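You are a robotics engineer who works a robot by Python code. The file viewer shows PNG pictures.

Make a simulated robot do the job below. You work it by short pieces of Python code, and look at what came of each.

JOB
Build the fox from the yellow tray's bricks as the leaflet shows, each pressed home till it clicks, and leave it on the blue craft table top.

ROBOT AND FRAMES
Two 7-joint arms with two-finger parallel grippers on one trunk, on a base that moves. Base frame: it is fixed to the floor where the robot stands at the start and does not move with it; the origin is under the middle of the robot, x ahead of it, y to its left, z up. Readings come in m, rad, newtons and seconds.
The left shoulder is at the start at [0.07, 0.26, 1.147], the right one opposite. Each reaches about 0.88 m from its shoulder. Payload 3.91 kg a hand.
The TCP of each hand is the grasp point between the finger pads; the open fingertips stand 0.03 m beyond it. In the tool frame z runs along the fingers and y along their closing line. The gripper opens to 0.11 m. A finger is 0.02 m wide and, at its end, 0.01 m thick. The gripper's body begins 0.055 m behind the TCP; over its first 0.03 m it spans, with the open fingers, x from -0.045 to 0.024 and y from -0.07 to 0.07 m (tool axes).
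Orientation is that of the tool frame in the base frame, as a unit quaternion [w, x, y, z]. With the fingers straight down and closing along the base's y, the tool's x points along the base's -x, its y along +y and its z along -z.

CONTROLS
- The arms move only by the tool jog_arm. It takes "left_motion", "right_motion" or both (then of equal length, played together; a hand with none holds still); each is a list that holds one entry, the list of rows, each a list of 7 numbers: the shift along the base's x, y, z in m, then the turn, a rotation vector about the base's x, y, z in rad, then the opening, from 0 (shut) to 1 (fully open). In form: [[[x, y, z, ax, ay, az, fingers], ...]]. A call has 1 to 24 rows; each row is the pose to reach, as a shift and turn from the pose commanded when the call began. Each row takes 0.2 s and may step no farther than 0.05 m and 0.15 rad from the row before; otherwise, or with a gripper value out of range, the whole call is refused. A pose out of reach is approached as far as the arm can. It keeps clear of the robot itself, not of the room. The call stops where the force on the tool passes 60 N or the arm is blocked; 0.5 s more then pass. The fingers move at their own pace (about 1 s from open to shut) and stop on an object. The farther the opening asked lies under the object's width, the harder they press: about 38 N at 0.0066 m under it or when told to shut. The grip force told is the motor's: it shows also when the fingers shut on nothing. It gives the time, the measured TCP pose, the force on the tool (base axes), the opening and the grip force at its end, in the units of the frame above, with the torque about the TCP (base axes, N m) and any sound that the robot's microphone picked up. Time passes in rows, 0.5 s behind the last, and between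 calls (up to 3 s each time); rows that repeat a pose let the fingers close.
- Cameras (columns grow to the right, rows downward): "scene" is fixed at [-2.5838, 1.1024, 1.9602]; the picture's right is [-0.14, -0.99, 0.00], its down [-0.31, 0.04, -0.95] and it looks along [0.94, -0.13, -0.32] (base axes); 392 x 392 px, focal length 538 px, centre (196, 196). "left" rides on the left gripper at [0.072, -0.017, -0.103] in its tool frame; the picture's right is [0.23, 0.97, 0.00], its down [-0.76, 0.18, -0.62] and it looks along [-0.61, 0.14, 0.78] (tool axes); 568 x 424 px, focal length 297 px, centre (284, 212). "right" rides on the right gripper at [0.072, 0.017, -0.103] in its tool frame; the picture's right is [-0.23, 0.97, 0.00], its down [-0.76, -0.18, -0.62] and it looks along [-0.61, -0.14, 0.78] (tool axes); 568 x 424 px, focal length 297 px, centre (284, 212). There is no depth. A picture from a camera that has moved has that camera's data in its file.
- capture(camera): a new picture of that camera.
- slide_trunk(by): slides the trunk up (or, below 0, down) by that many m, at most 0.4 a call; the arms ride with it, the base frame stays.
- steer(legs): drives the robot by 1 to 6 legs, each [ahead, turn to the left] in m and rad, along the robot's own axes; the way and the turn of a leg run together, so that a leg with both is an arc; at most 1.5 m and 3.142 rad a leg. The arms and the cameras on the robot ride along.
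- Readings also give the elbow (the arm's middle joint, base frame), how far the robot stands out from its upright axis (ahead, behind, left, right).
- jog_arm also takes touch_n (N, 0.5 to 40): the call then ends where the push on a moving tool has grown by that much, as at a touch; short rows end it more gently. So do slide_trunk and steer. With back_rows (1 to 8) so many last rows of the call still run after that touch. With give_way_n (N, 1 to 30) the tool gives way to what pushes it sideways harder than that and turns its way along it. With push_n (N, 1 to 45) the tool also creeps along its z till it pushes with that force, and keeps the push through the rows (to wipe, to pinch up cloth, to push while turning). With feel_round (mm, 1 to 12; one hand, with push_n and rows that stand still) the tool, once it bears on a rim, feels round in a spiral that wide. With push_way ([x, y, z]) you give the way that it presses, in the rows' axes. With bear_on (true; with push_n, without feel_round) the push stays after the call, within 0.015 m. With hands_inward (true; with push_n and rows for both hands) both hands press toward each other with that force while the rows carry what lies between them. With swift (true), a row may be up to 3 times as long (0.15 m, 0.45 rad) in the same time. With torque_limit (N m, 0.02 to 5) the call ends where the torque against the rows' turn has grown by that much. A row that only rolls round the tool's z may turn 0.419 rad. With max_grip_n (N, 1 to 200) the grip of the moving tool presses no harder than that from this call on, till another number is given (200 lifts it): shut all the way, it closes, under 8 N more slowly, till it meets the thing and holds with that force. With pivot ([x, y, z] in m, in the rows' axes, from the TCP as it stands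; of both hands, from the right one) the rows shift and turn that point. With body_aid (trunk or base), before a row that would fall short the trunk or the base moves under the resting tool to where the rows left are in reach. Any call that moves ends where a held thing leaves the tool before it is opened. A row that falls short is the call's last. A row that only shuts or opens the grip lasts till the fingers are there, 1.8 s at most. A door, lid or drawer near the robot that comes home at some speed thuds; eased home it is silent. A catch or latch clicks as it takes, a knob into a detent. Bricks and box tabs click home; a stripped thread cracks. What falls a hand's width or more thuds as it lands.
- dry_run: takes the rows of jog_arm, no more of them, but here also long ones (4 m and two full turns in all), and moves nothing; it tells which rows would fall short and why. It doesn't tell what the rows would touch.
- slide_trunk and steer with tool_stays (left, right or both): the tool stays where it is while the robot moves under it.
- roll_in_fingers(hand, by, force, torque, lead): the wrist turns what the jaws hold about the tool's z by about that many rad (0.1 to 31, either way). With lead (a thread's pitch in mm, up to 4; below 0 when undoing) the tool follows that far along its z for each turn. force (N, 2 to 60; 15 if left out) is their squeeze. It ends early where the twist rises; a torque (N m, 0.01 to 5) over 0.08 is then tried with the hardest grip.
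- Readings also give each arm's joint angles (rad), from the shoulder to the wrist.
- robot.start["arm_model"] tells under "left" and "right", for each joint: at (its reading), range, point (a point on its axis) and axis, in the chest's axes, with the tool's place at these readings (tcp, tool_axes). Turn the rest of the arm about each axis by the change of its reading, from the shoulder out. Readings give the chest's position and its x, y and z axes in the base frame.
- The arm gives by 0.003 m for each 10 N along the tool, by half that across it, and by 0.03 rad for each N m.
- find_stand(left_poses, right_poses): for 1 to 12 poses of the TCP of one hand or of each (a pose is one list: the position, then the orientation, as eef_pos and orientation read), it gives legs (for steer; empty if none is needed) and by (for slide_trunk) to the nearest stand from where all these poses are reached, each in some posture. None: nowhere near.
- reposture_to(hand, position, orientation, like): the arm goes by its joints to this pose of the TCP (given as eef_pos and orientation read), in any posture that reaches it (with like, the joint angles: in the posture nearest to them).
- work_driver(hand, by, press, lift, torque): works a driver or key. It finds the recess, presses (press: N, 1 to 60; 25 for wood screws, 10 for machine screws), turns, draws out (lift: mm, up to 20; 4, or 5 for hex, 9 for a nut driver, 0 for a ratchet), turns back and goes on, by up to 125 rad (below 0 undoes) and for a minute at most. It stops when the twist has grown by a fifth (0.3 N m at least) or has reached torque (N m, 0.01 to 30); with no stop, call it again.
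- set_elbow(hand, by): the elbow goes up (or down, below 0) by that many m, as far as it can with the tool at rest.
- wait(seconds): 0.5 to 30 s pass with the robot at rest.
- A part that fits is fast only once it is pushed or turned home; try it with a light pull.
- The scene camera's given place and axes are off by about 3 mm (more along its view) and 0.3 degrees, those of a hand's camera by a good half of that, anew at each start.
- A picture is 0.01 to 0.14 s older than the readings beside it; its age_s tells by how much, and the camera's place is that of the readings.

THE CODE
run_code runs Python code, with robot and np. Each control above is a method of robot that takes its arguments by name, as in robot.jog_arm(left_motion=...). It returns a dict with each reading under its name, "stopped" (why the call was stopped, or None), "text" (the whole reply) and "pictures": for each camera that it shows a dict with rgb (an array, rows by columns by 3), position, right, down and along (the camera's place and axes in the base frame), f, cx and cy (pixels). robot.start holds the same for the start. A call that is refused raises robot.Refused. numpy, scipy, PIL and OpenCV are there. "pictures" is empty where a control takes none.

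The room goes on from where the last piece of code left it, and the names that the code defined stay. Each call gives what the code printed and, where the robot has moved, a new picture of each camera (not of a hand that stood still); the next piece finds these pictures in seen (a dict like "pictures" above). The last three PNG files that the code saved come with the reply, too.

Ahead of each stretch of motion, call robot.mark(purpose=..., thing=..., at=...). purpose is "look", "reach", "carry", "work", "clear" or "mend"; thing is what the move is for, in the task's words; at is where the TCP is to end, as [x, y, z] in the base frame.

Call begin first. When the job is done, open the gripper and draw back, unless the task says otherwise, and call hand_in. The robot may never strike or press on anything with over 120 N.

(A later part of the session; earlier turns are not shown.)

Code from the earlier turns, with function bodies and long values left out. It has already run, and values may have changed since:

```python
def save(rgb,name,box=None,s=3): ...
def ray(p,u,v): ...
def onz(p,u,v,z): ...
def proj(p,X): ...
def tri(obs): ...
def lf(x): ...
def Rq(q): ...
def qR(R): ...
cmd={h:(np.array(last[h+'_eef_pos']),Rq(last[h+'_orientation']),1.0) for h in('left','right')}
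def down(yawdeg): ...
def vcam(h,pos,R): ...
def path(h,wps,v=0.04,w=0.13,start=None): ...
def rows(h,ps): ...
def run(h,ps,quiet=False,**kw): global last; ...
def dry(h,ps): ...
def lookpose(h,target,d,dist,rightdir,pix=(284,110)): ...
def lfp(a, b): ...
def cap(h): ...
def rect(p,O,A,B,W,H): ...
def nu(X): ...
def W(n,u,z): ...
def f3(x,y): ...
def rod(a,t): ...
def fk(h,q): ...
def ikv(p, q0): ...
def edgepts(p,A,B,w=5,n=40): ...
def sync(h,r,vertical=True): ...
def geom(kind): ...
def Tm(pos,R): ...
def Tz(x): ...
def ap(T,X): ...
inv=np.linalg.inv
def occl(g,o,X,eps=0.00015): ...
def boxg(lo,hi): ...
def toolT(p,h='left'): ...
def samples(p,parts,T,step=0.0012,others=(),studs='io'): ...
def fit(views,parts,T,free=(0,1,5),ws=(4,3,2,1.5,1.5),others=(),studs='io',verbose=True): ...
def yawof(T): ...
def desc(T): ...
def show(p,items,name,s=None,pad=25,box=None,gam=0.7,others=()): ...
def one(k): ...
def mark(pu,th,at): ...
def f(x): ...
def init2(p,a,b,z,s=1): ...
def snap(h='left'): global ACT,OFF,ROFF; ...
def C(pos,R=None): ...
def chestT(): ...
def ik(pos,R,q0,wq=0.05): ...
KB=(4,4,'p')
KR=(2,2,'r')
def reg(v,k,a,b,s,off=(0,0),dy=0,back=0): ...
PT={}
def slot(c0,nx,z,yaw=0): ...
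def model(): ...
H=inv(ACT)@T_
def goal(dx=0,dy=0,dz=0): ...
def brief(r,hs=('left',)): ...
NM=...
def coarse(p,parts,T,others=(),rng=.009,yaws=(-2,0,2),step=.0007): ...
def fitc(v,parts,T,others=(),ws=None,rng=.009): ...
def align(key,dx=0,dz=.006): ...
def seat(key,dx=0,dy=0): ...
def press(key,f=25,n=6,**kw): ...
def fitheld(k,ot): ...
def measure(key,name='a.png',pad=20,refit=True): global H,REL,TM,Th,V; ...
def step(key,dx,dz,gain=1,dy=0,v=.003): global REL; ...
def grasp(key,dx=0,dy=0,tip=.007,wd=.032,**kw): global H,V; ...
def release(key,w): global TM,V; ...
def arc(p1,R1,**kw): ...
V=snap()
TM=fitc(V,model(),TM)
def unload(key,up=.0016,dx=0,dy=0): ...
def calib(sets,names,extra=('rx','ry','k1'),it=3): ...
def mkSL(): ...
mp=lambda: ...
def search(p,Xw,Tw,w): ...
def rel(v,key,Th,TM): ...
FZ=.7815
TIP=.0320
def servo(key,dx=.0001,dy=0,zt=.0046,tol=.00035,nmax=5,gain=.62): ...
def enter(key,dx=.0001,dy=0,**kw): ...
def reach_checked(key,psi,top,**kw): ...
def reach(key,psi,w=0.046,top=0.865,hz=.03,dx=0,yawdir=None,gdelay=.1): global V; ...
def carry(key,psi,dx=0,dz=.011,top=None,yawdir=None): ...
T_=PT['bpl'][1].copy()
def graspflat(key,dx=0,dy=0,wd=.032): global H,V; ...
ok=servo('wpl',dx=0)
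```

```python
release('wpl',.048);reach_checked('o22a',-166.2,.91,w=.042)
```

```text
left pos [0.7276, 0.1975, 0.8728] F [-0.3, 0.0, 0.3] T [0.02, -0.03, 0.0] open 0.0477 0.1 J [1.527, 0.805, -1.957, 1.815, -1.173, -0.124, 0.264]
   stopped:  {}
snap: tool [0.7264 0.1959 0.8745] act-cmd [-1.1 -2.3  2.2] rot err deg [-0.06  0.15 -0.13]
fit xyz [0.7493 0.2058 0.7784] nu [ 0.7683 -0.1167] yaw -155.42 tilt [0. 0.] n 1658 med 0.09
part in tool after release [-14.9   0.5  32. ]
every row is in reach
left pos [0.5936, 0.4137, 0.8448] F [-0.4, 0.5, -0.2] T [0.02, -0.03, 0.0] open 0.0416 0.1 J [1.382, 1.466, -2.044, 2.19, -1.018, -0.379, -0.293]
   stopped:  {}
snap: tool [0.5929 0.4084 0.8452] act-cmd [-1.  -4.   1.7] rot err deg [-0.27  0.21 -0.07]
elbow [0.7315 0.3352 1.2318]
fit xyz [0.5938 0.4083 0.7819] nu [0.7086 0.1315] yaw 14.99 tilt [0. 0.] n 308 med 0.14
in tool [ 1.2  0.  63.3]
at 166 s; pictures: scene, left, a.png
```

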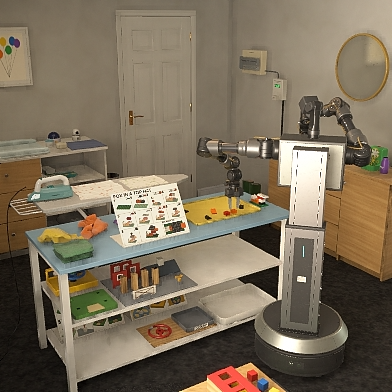

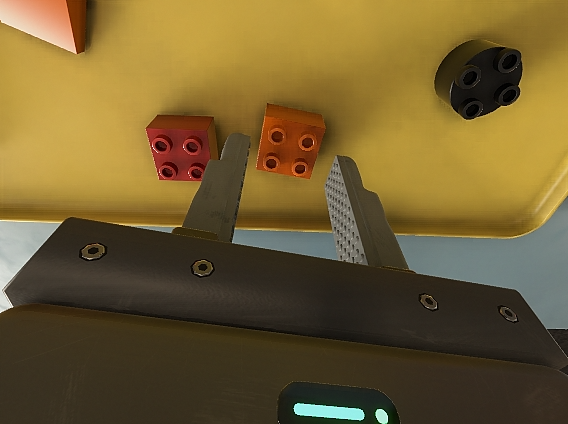

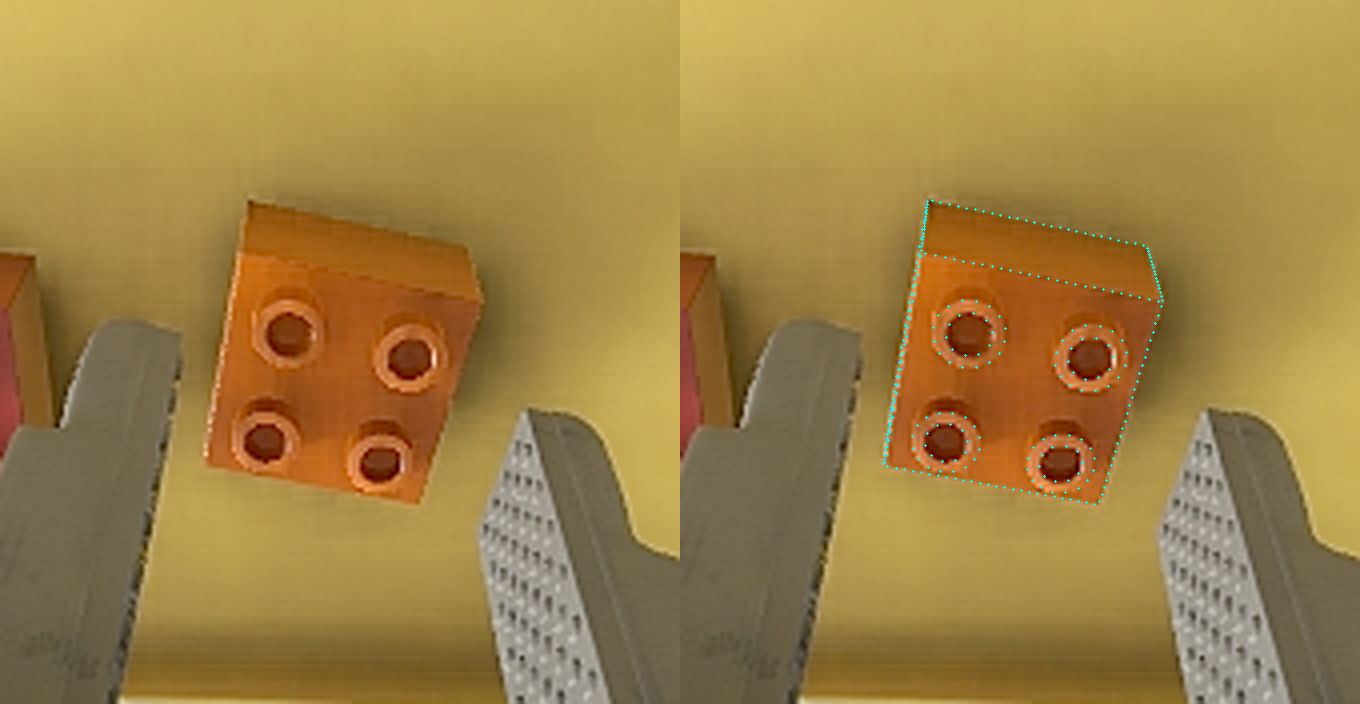

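```python
T_=PT['rnd'][1].copy();T_[2,3]=FZ;PT['rnd']=(KR,fitc(V,one(KR),T_));show(V,[(one(KR),PT['rnd'][1])],'b.png')
grasp('o22a',tip=.005);carry('o22a',yawof(TM),dz=.010)
```

```text
fit xyz [0.6656 0.3417 0.7819] nu [0.747  0.0414] yaw -38.03 tilt [0. 0.] n 210 med 0.21
snap: tool [0.5938 0.4107 0.8192] act-cmd [-1.  -1.6  2. ] rot err deg [-0.02 -0.13 -0.44]
fit xyz [0.5923 0.4107 0.7821] nu [0.7081 0.1343] yaw 14.90 tilt [0. 0.] n 308 med 0.15
before closing [-1.7 -0.3 37. ]
left pos [0.5945, 0.4136, 0.8189] F [-0.5, 0.3, -0.5] T [0.05, -0.01, -0.04] open 0.0309 38.1 J [1.408, 1.414, -2.183, 2.133, -0.892, -0.412, -0.312]
   stopped:  {'left_mean force': [-0.17, 0.19, 0.0]}
snap: tool [0.5938 0.4109 0.8193] act-cmd [-1.  -1.5  2.1] rot err deg [-0.03 -0.13 -0.43]
fit xyz [0.5926 0.4102 0.7823] nu [0.7083 0.1337] yaw 14.48 tilt [-0.    0.02] n 220 med 0.15
in hand [-1.58  0.4  36.97]
used [-1.48  0.37 36.8 ]
every row is in reach
left pos [0.7362, 0.2034, 0.8964] F [0.4, -1.0, 0.0] T [0.01, 0.01, 0.0] open 0.0309 37.9 J [1.592, 0.82, -1.976, 1.822, -1.189, -0.079, 0.251]
   stopped:  {}
snap: tool [0.7368 0.2014 0.8963] act-cmd [-0.2 -1.5  0.9] rot err deg [-0.1   0.07 -0.62]
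fit xyz [0.7506 0.2061 0.7786] nu [ 0.7696 -0.117 ] yaw -155.55 tilt [0. 0.] n 1216 med 0.12
in hand [-1.5   0.36 36.8 ] free [-1.55  0.37 36.89] | REL mm [ 0.13 -0.99 10.35] yaw -0.59
at 172 s; pictures: scene, left, b.png, a.png
```

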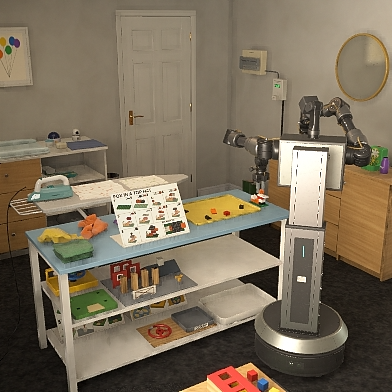

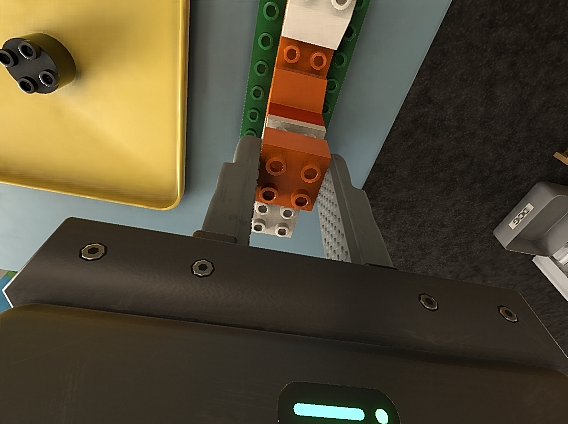

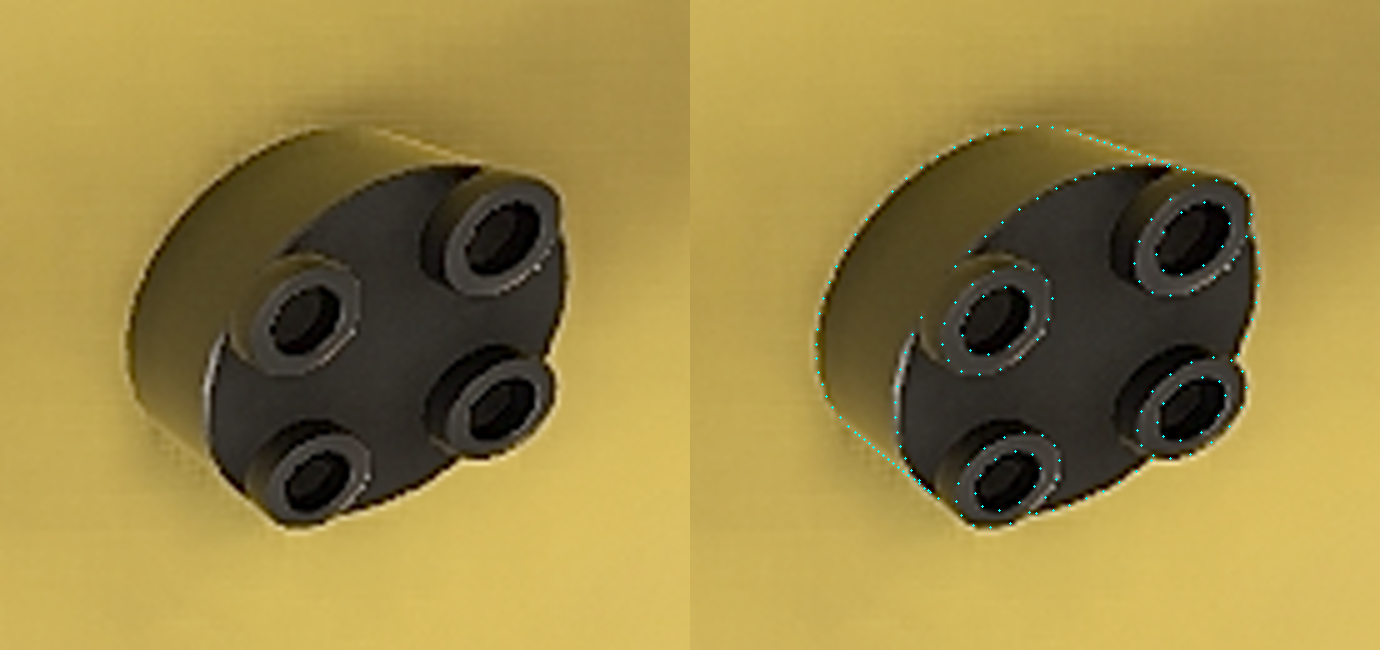

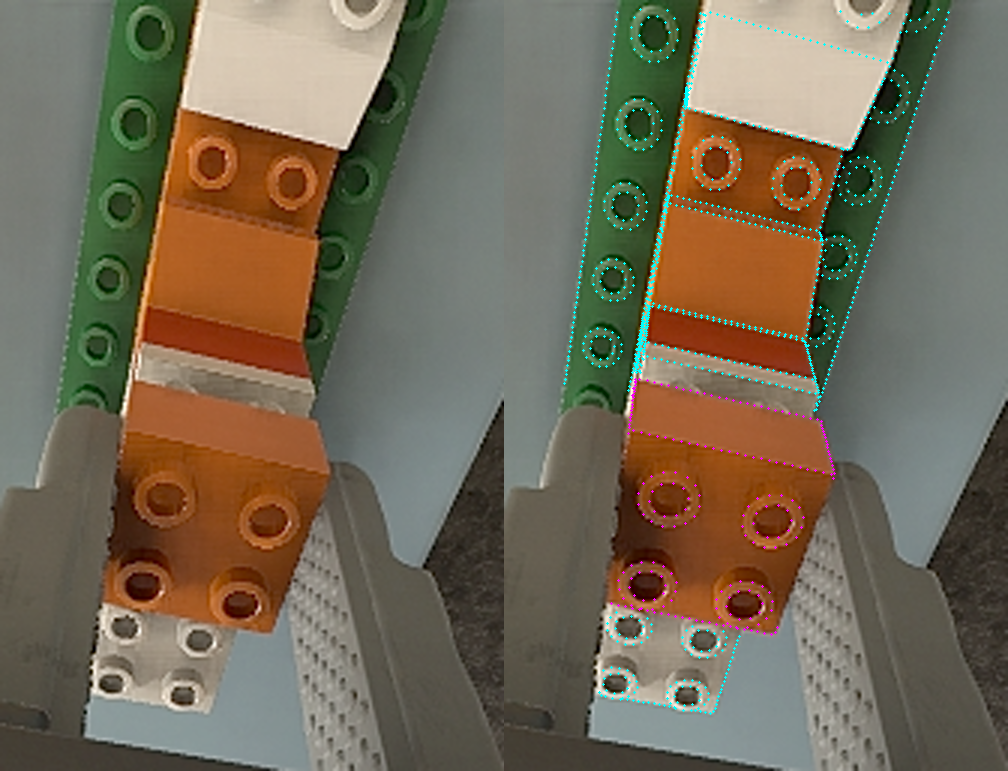

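```python
step('o22a',0,.0054,.7,v=.002);ok=servo('o22a',dx=0)
if ok: r=enter('o22a',dx=0)
```

```text
left pos [0.7379, 0.203, 0.8908] F [0.0, -0.1, -0.2] T [0.04, -0.03, -0.01] open 0.0309 37.6 J [1.583, 0.817, -1.976, 1.812, -1.182, -0.084, 0.255]
   stopped:  {}
snap: tool [0.7375 0.1995 0.8926] act-cmd [ 0.1 -2.8  2.2] rot err deg [-0.06  0.19 -0.45]
fit xyz [0.7504 0.2055 0.7789] nu [ 0.7692 -0.1175] yaw -155.38 tilt [0. 0.] n 1237 med 0.13
in hand [-1.51  0.36 36.8 ] free [-1.55  0.38 36.88] | REL mm [-0.04  0.44  6.4 ] yaw -0.15
left pos [0.7354, 0.203, 0.889] F [0.5, 0.0, -0.2] T [0.0, -0.02, 0.0] open 0.0309 37.8 J [1.58, 0.815, -1.976, 1.808, -1.18, -0.084, 0.251]
   stopped:  {}
snap: tool [0.7369 0.199  0.8903] act-cmd [-0.3 -3.5  1.7] rot err deg [-0.19  0.03 -0.36]
fit xyz [0.7499 0.2048 0.7778] nu [ 0.7683 -0.1179] yaw -155.44 tilt [0. 0.] n 1226 med 0.10
in hand [-1.51  0.35 36.8 ] free [-1.55  0.36 36.87] | REL mm [-0.22  0.37  5.14] yaw 0.08
left pos [0.7361, 0.2033, 0.8888] F [0.2, -0.2, -0.7] T [0.01, -0.01, 0.0] open 0.0309 38.2 J [1.576, 0.815, -1.977, 1.81, -1.178, -0.087, 0.251]
   stopped:  {}
snap: tool [0.737  0.2001 0.8889] act-cmd [-0.  -2.6  0.9] rot err deg [-0.02 -0.   -0.38]
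fit xyz [0.7506 0.206  0.7779] nu [ 0.7695 -0.1171] yaw -155.40 tilt [0. 0.] n 1222 med 0.13
in hand [-1.51  0.38 36.8 ] free [-1.63  0.42 37.03] | REL mm [0.36 0.08 3.69] yaw -0.15
left pos [0.7358, 0.2023, 0.8892] F [0.1, -0.2, 0.0] T [0.0, -0.01, -0.02] open 0.0309 37.8 J [1.578, 0.817, -1.976, 1.81, -1.178, -0.086, 0.251]
   stopped:  {}
snap: tool [0.7359 0.1995 0.8909] act-cmd [-1.3 -3.3  2. ] rot err deg [-0.13  0.03 -0.41]
fit xyz [0.749  0.205  0.7792] nu [ 0.7676 -0.1173] yaw -155.53 tilt [0. 0.] n 1228 med 0.11
in hand [-1.51  0.38 36.8 ] free [-1.64  0.42 37.05] | REL mm [-0.23  0.04  4.38] yaw -0.06
ALIGNED
left pos [0.7367, 0.2028, 0.889] F [0.0, -0.1, -0.3] T [-0.04, -0.02, -0.02] open 0.0309 38.2 J [1.576, 0.815, -1.976, 1.806, -1.178, -0.087, 0.25]
   stopped:  {}
snap: tool [0.7362 0.1995 0.8889] act-cmd [-0.9 -3.2  1.3] rot err deg [-0.06  0.08 -0.41]
fit xyz [0.7495 0.2053 0.7783] nu [ 0.7682 -0.1173] yaw -155.52 tilt [0. 0.] n 1222 med 0.13
in hand [-1.5   0.38 36.8 ] free [-1.64  0.42 37.06] | REL mm [0.07 0.15 3.28] yaw -0.03
left pos [0.7366, 0.2016, 0.8855] F [-1.0, 4.0, 24.5] T [0.1, -0.01, -0.04] open 0.0309 37.6 J [1.562, 0.81, -1.976, 1.792, -1.169, -0.096, 0.241]
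   stopped:  {'left_mean force': [-0.48, 2.37, 16.42], 'heard': 'click'}
snap: tool [0.7366 0.1991 0.885 ] act-cmd [-0.5 -3.6 10.3] rot err deg [-0.02 -0.28 -0.44]
fit xyz [0.7501 0.205  0.7779] nu [ 0.7686 -0.1178] yaw -155.54 tilt [0. 0.] n 1184 med 0.11
in hand [-1.51  0.37 36.8 ] free [-1.44  0.34 36.67] | REL mm [ 0.08  0.19 -0.22] yaw -0.10
at 176 s; pictures: scene, left, a.png
```

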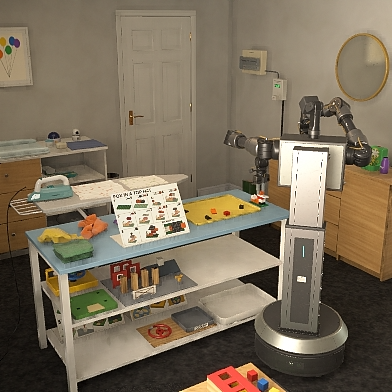

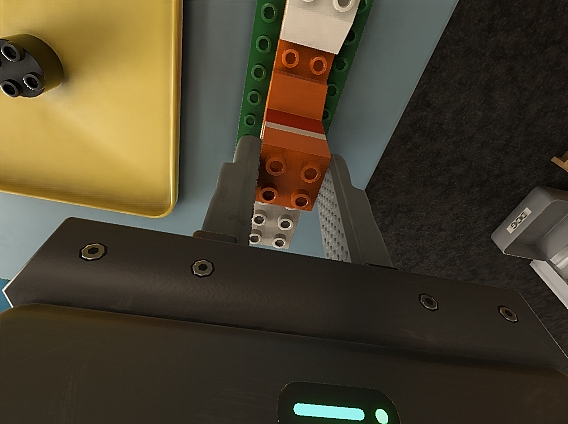

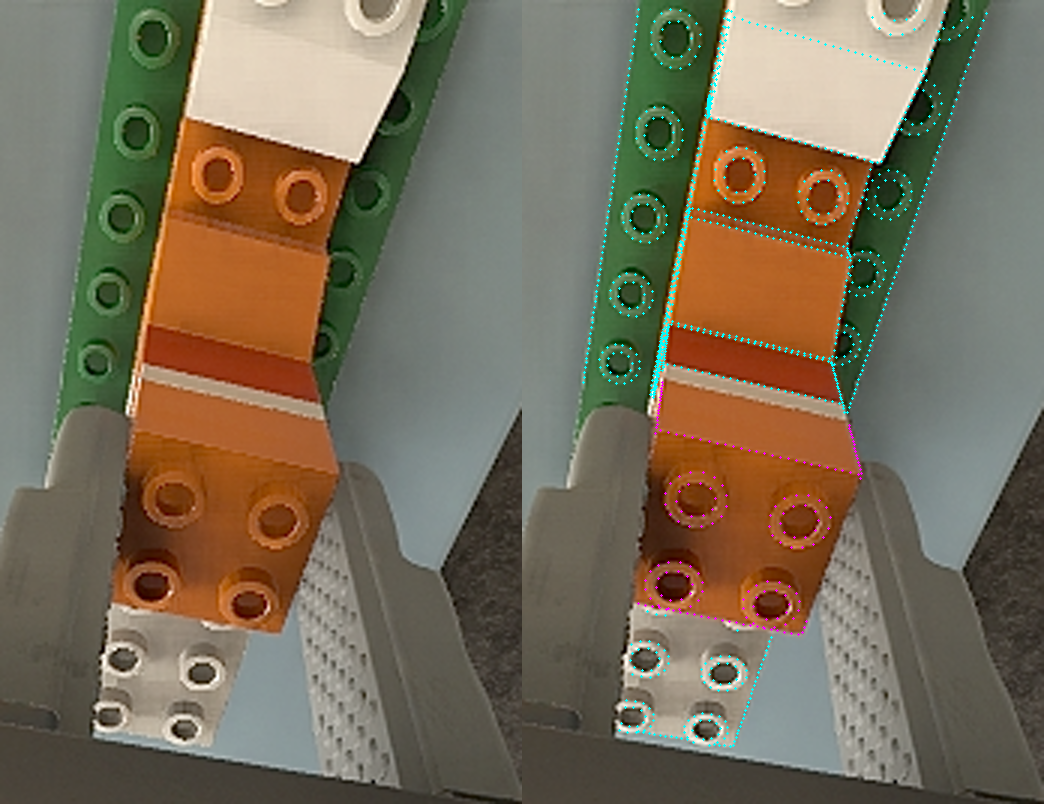

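```python
def servo(key,dx=.0001,dy=0,zt=.0046,tol=.00038,nmax=5,gain=.62):
    for i in range(nmax+1):
        d,y=REL;t=tol+(.00007 if d[2]<.0037 else 0)
        if abs(d[0]-dx)<t and abs(d[1]-dy)<t and d[2]<zt+.0007 and abs(y)<.6: print('ALIGNED');return True
        if i<nmax: step(key,dx,zt if d[2]>zt+.0002 or d[2]<.0041 else d[2],gain,dy=dy,v=.002)
    return False
release('o22a',.048);reach_checked('osl3',-178,.925,w=.044,dx=-.007)
```

```text
left pos [0.7364, 0.2019, 0.8832] F [-0.4, 0.0, 0.2] T [0.02, 0.0, 0.0] open 0.0478 0.1 J [1.564, 0.812, -1.972, 1.798, -1.176, -0.091, 0.248]
   stopped:  {}
snap: tool [0.7361 0.2002 0.8842] act-cmd [-1.  -2.6 -0.8] rot err deg [ 0.13  0.06 -0.23]
fit xyz [0.7498 0.2057 0.7778] nu [ 0.7686 -0.117 ] yaw -155.46 tilt [0. 0.] n 1921 med 0.09
part in tool after release [-1.3  0.7 35.8]
every row is in reach
left pos [0.6165, 0.5418, 0.8419] F [0.7, -0.7, 0.2] T [-0.01, -0.01, -0.03] open 0.0437 0.0 J [1.407, 1.689, -2.044, 1.885, -0.955, -0.164, -0.983]
   stopped:  {}
snap: tool [0.6156 0.5386 0.8415] act-cmd [-0.7 -2.8 -2. ] rot err deg [-0.11  0.13 -0.25]
elbow [0.6811 0.4022 1.247 ]
fit xyz [0.6083 0.5373 0.7808] nu [0.7742 0.2434] yaw -177.44 tilt [0. 0.] n 314 med 0.12
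in tool [-7.2  1.  60.7]
at 181 s; pictures: scene, right, left, a.png
```

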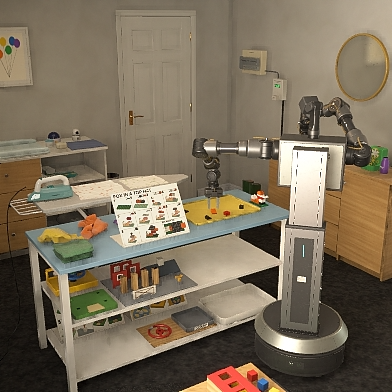

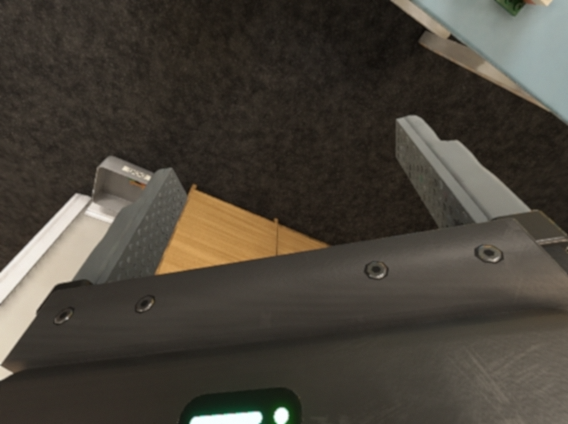

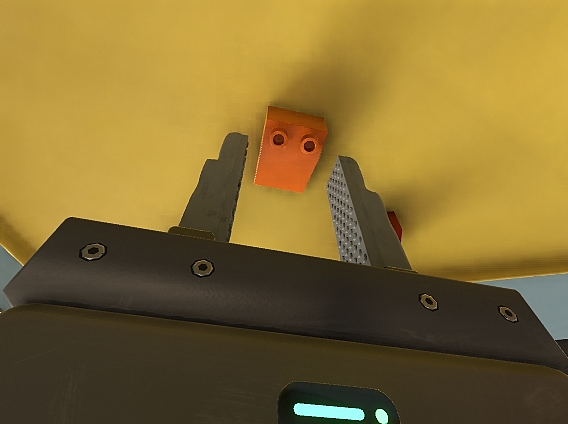

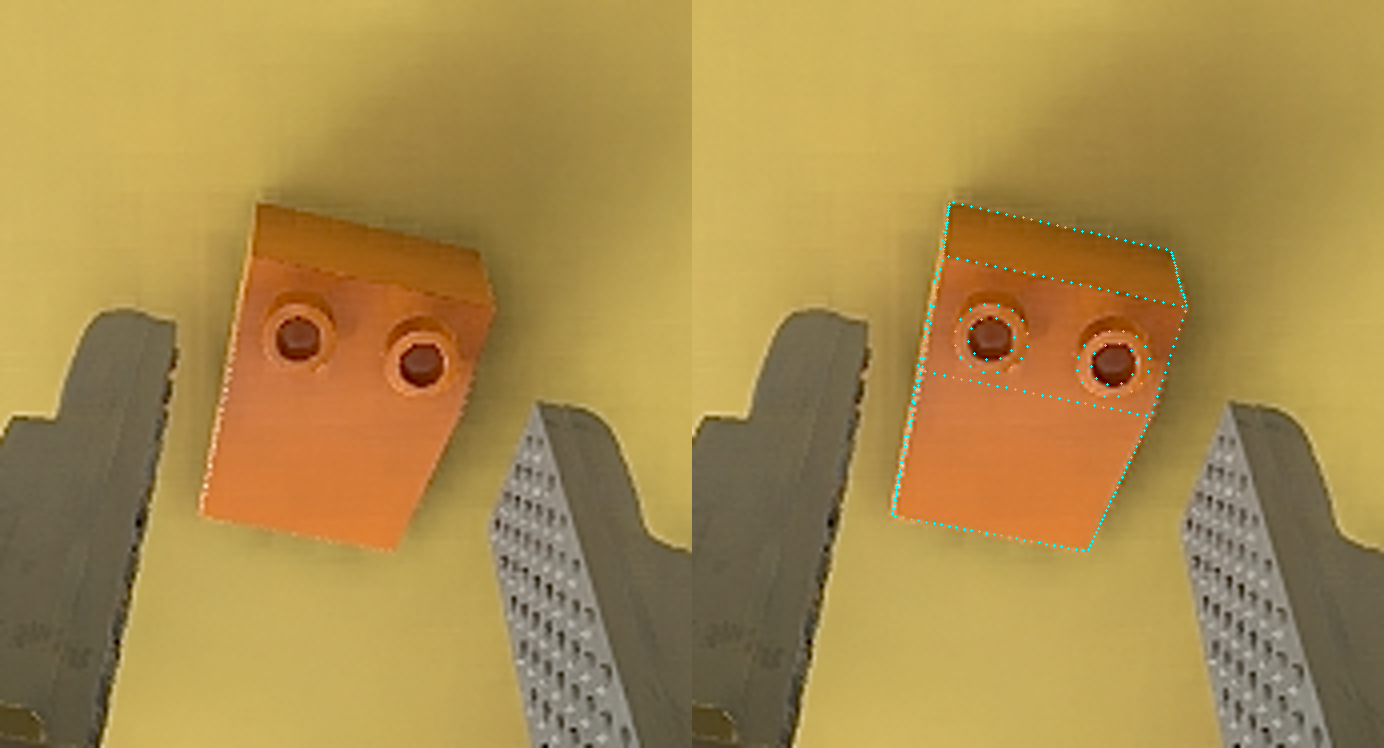

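```python
grasp('osl3',dx=-.006,tip=.004);carry('osl3',yawof(TM),dx=.007,dz=.010,top=.93)
```

```text
snap: tool [0.6144 0.5363 0.8196] act-cmd [-0.5 -4.   0.7] rot err deg [-0.19  0.23 -0.33]
fit xyz [0.6086 0.5363 0.7818] nu [0.7741 0.2424] yaw -177.69 tilt [0. 0.] n 314 med 0.13
before closing [-5.8 -0.3 37.8]
left pos [0.6144, 0.5379, 0.8189] F [0.0, -0.2, -0.4] T [-0.02, 0.01, 0.03] open 0.0306 38.1 J [1.358, 1.646, -2.101, 1.857, -0.843, -0.182, -0.967]
   stopped:  {'left_mean force': [-0.15, 0.28, 0.05]}
snap: tool [0.6143 0.5377 0.8189] act-cmd [-0.6 -2.6  0.1] rot err deg [-0.03 -0.09 -0.25]
fit xyz [0.6099 0.5372 0.7818] nu [0.7756 0.2427] yaw -177.38 tilt [-0.32 -0.16] n 212 med 0.19
in hand [-4.65  0.39 37.09]
used [-4.57  0.36 36.95]
every row is in reach
left pos [0.6971, 0.1843, 0.8952] F [-0.2, 0.7, 0.3] T [-0.02, 0.02, -0.02] open 0.0306 37.8 J [1.576, 0.785, -1.963, 1.957, -1.21, -0.145, 0.419]
   stopped:  {}
snap: tool [0.697  0.1802 0.8951] act-cmd [-0.5 -4.3 -0.4] rot err deg [ 0.04 -0.25 -0.2 ]
fit xyz [0.75   0.2043 0.7788] nu [ 0.7683 -0.1184] yaw -155.39 tilt [0. 0.] n 1152 med 0.05
in hand [-4.57  0.28 36.95] free [-4.6   0.29 36.99] | REL mm [6.7  0.21 8.81] yaw -0.20
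at 187 s; pictures: scene, left, a.png
```

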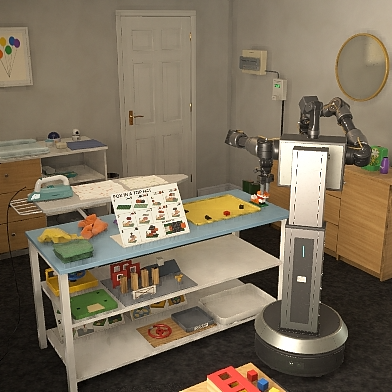

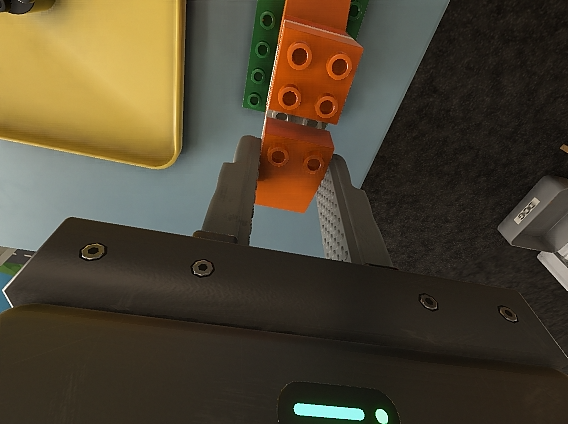

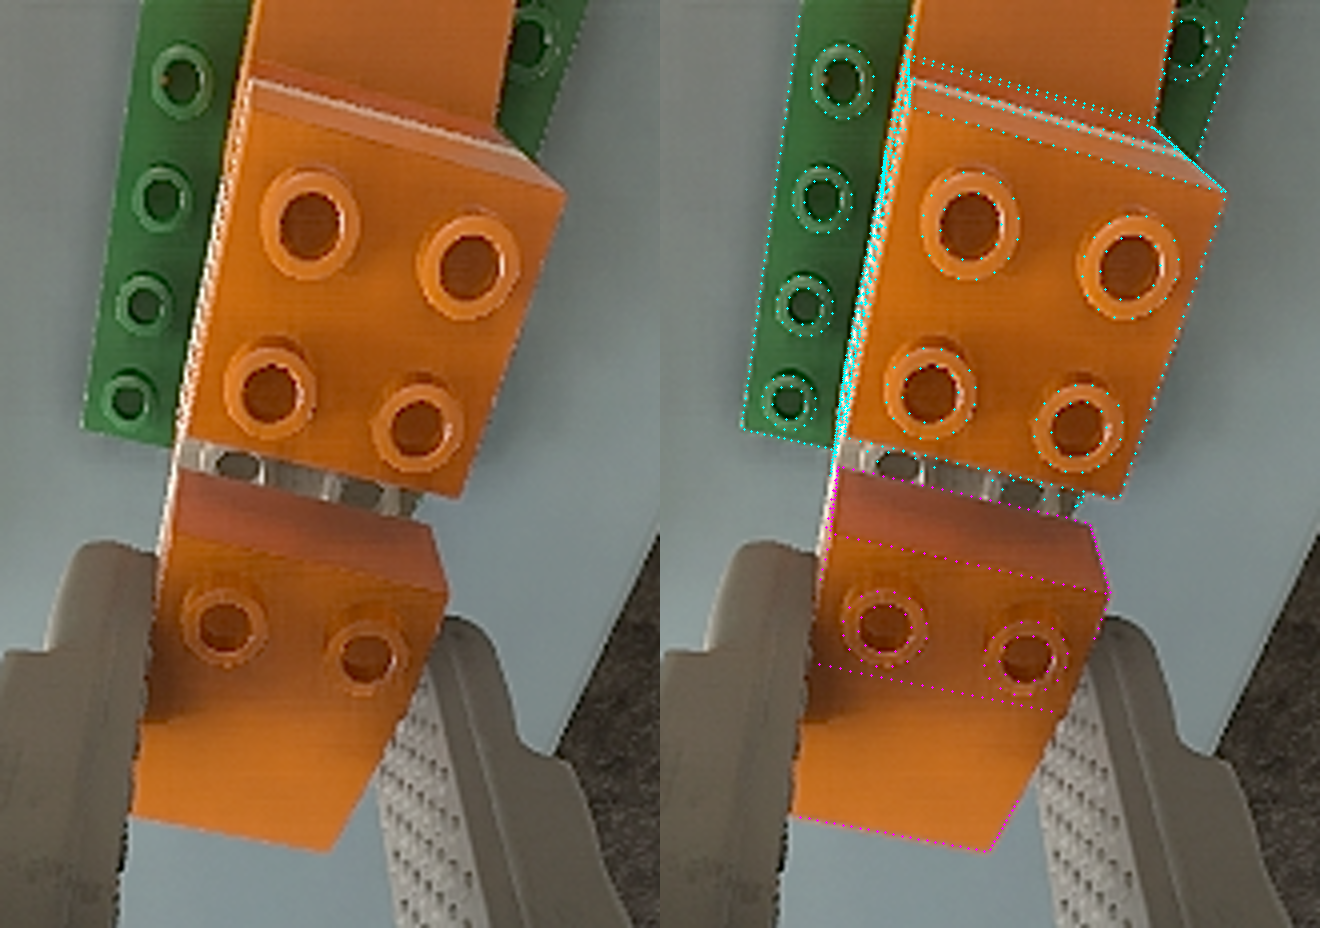

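```python
step('osl3',.0003,.0058,.85,v=.004);ok=servo('osl3',dx=.00005)
if ok: r=enter('osl3',dx=.00005,f=18)
```

```text
left pos [0.7018, 0.1859, 0.8905] F [0.7, 0.9, -0.1] T [0.02, -0.05, 0.0] open 0.0306 37.9 J [1.571, 0.789, -1.963, 1.939, -1.204, -0.143, 0.396]
   stopped:  {}
snap: tool [0.7027 0.1834 0.8915] act-cmd [ 0.4 -3.5 -1. ] rot err deg [-0.   -0.22 -0.3 ]
fit xyz [0.7516 0.2052 0.7771] nu [ 0.7701 -0.1182] yaw -155.36 tilt [0. 0.] n 1138 med 0.06
in hand [-4.43  0.28 36.95] free [-4.17  0.16 36.43] | REL mm [ 1.79 -0.2   6.88] yaw -0.31
left pos [0.7028, 0.1865, 0.8894] F [0.6, -0.2, 0.6] T [-0.02, 0.01, -0.02] open 0.0306 38.0 J [1.567, 0.789, -1.963, 1.93, -1.201, -0.143, 0.389]
   stopped:  {}
snap: tool [0.7041 0.1823 0.8898] act-cmd [ 0.8 -4.9 -0.4] rot err deg [ 0.07 -0.31 -0.4 ]
fit xyz [0.7516 0.2038 0.778 ] nu [ 0.7695 -0.1195] yaw -155.41 tilt [0. 0.] n 1170 med 0.06
in hand [-4.43  0.29 36.95] free [-4.09  0.12 36.28] | REL mm [0.37 0.13 4.3 ] yaw -0.19
ALIGNED
left pos [0.7028, 0.1856, 0.8887] F [0.1, 1.2, 1.3] T [-0.01, 0.01, 0.01] open 0.0306 38.1 J [1.564, 0.787, -1.965, 1.927, -1.199, -0.145, 0.387]
   stopped:  {}
snap: tool [0.7024 0.1838 0.8889] act-cmd [-1.  -3.5  0. ] rot err deg [ 0.03 -0.35 -0.47]
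fit xyz [0.7496 0.2047 0.7781] nu [ 0.7681 -0.1179] yaw -155.64 tilt [0. 0.] n 1123 med 0.06
in hand [-4.46  0.3  36.95] free [-4.18  0.16 36.41] | REL mm [-0.08 -0.04  3.28] yaw -0.09
left pos [0.7022, 0.1861, 0.8847] F [-0.5, 1.9, 16.3] T [0.11, 0.05, 0.06] open 0.0306 38.1 J [1.552, 0.784, -1.965, 1.915, -1.194, -0.152, 0.379]
   stopped:  {'left_mean force': [-0.26, 1.43, 12.05], 'heard': 'click'}
snap: tool [0.7029 0.1835 0.8848] act-cmd [-0.5 -3.8  7.3] rot err deg [ 0.07 -0.43 -0.38]
fit xyz [0.7501 0.2047 0.7777] nu [ 0.7685 -0.1181] yaw -155.52 tilt [0. 0.] n 1126 med 0.06
in hand [-4.5   0.3  36.95] free [-4.12  0.13 36.33] | REL mm [-0.02  0.05 -0.37] yaw -0.10
at 191 s; pictures: scene, left, a.png
```

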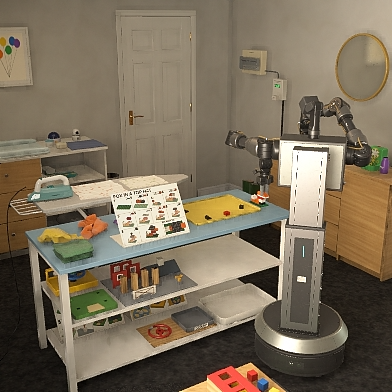

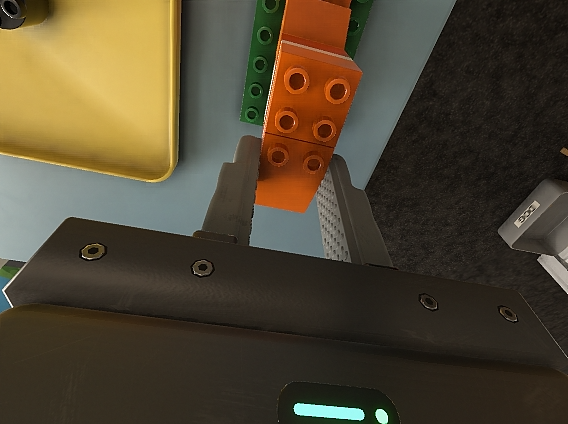

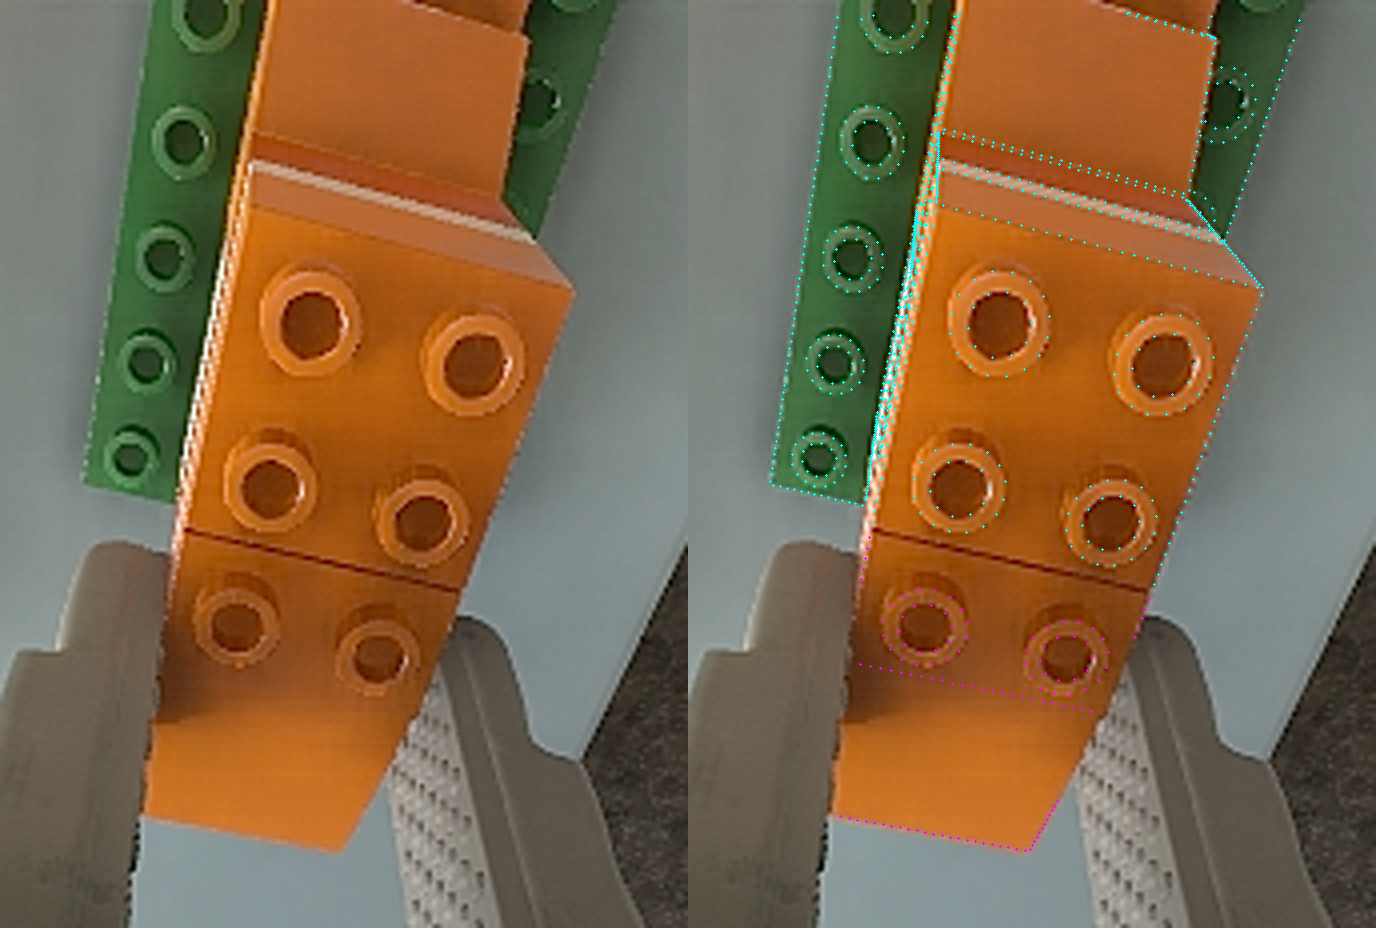

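```python
release('osl3',.048);Vrel=V;TMrel=TM.copy();reach_checked('bpl',-49.8,.925,w=.078,hz=.022,dx=-.006,yawdir=1)
```

```text
left pos [0.7044, 0.1857, 0.8849] F [0.6, -0.8, 1.0] T [-0.03, 0.01, -0.01] open 0.0479 0.2 J [1.553, 0.791, -1.96, 1.916, -1.19, -0.143, 0.372]
   stopped:  {}
snap: tool [0.7018 0.1831 0.8859] act-cmd [-1.6 -4.2  1.7] rot err deg [-0.08  0.13 -0.37]
fit xyz [0.7489 0.2044 0.779 ] nu [ 0.7673 -0.1179] yaw -155.41 tilt [0. 0.] n 1550 med 0.07
part in tool after release [-4.3  0.2 36.3]
every row is in reach
left pos [0.6572, 0.7267, 0.8355] F [-0.2, -0.1, -0.5] T [-0.01, -0.02, -0.01] open 0.0778 0.0 J [1.241, 1.62, -2.035, 1.148, -0.831, 0.309, 0.763]
   stopped:  {}
snap: tool [0.6576 0.7266 0.836 ] act-cmd [ 0.4 -2.6  0.5] rot err deg [ 0.09  0.11 -0.22]
elbow [0.6941 0.3866 1.2399]
fit xyz [0.6542 0.7388 0.7816] nu [0.8982 0.4089] yaw 130.20 tilt [0. 0.] n 686 med 0.14
in tool [11.4  5.3 54.4]
at 198 s; pictures: scene, left, a.png
```

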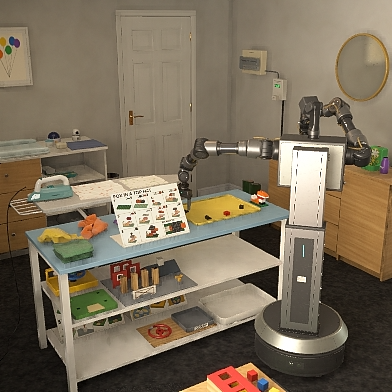

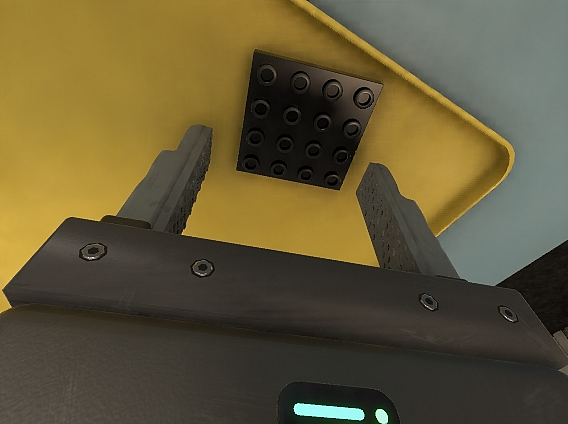

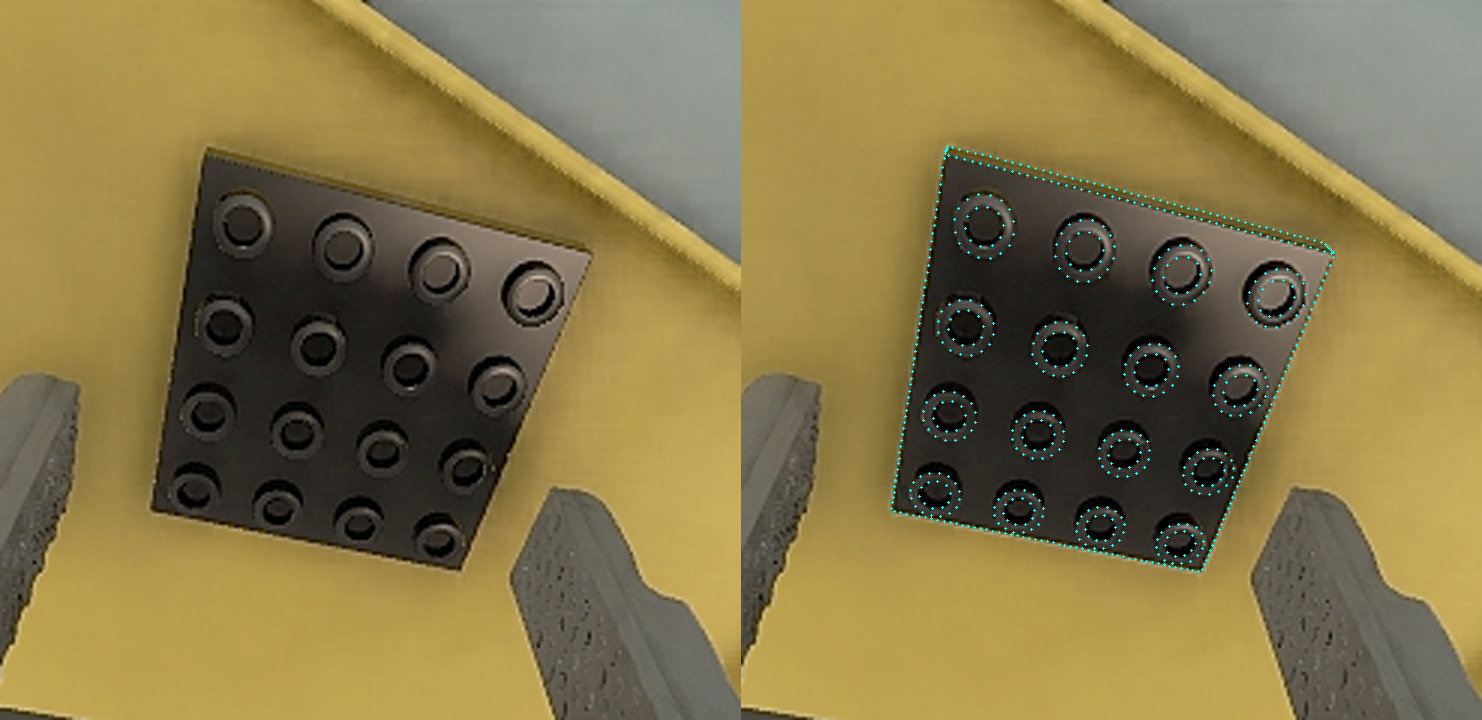

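```python
graspflat('bpl',dx=-.006,wd=.064);carry('bpl',yawof(TM),dz=.013,yawdir=-1)
```

```text
left pos [0.6572, 0.7353, 0.8139] F [1.0, -0.1, 0.5] T [0.01, 0.04, -0.04] open 0.0778 0.0 J [1.164, 1.559, -2.108, 1.07, -0.688, 0.394, 0.824]
   stopped: stopped in row 7 (left hand): the force on the tool changed by as much as was asked; the commanded pose now li {}
snap: tool [0.6601 0.737  0.8145] act-cmd [2.4 0.1 0.6] rot err deg [ 0.06 -0.06 -0.26]
fit xyz [0.6546 0.7407 0.7822] nu [0.8993 0.4104] yaw 130.23 tilt [0. 0.] n 686 med 0.15
before closing [ 6.5 -1.9 32.3]
left pos [0.6585, 0.7356, 0.815] F [0.3, 1.6, 2.2] T [-0.01, 0.08, 0.03] open 0.0627 37.7 J [1.164, 1.557, -2.108, 1.068, -0.689, 0.396, 0.822]
   stopped:  {'left_mean force': [0.33, 0.02, 1.93]}
snap: tool [0.6597 0.7374 0.8147] act-cmd [2.  0.5 0.8] rot err deg [ 0.07  0.08 -0.19]
fit xyz [0.6564 0.7418 0.7823] nu [0.9014 0.4107] yaw 130.25 tilt [ 0.14 -0.01] n 641 med 0.15
fit xyz [0.6564 0.7418 0.7823] nu [0.9014 0.4107] yaw 130.29 tilt [-0.04 -0.1 ] n 641 med 0.15
in hand [ 5.49  0.34 32.44]
every row is in reach
left pos [0.7312, 0.197, 0.9128] F [-0.2, 0.7, -1.4] T [-0.01, 0.0, -0.01] open 0.0627 38.0 J [1.663, 0.813, -2.009, 1.873, -1.192, -0.044, 0.305]
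   stopped:  {}
snap: tool [0.7311 0.195  0.9141] act-cmd [ 0.9 -3.5  0.8] rot err deg [-0.29  0.14 -0.33]
fit xyz [0.7508 0.2044 0.7791] nu [ 0.769  -0.1187] yaw -155.42 tilt [0. 0.] n 603 med 0.12
in hand [ 5.48  0.31 32.44] free [ 5.46  0.32 32.49] | REL mm [ 0.5   0.82 12.74] yaw -0.22
at 206 s; pictures: scene, left, a.png
```

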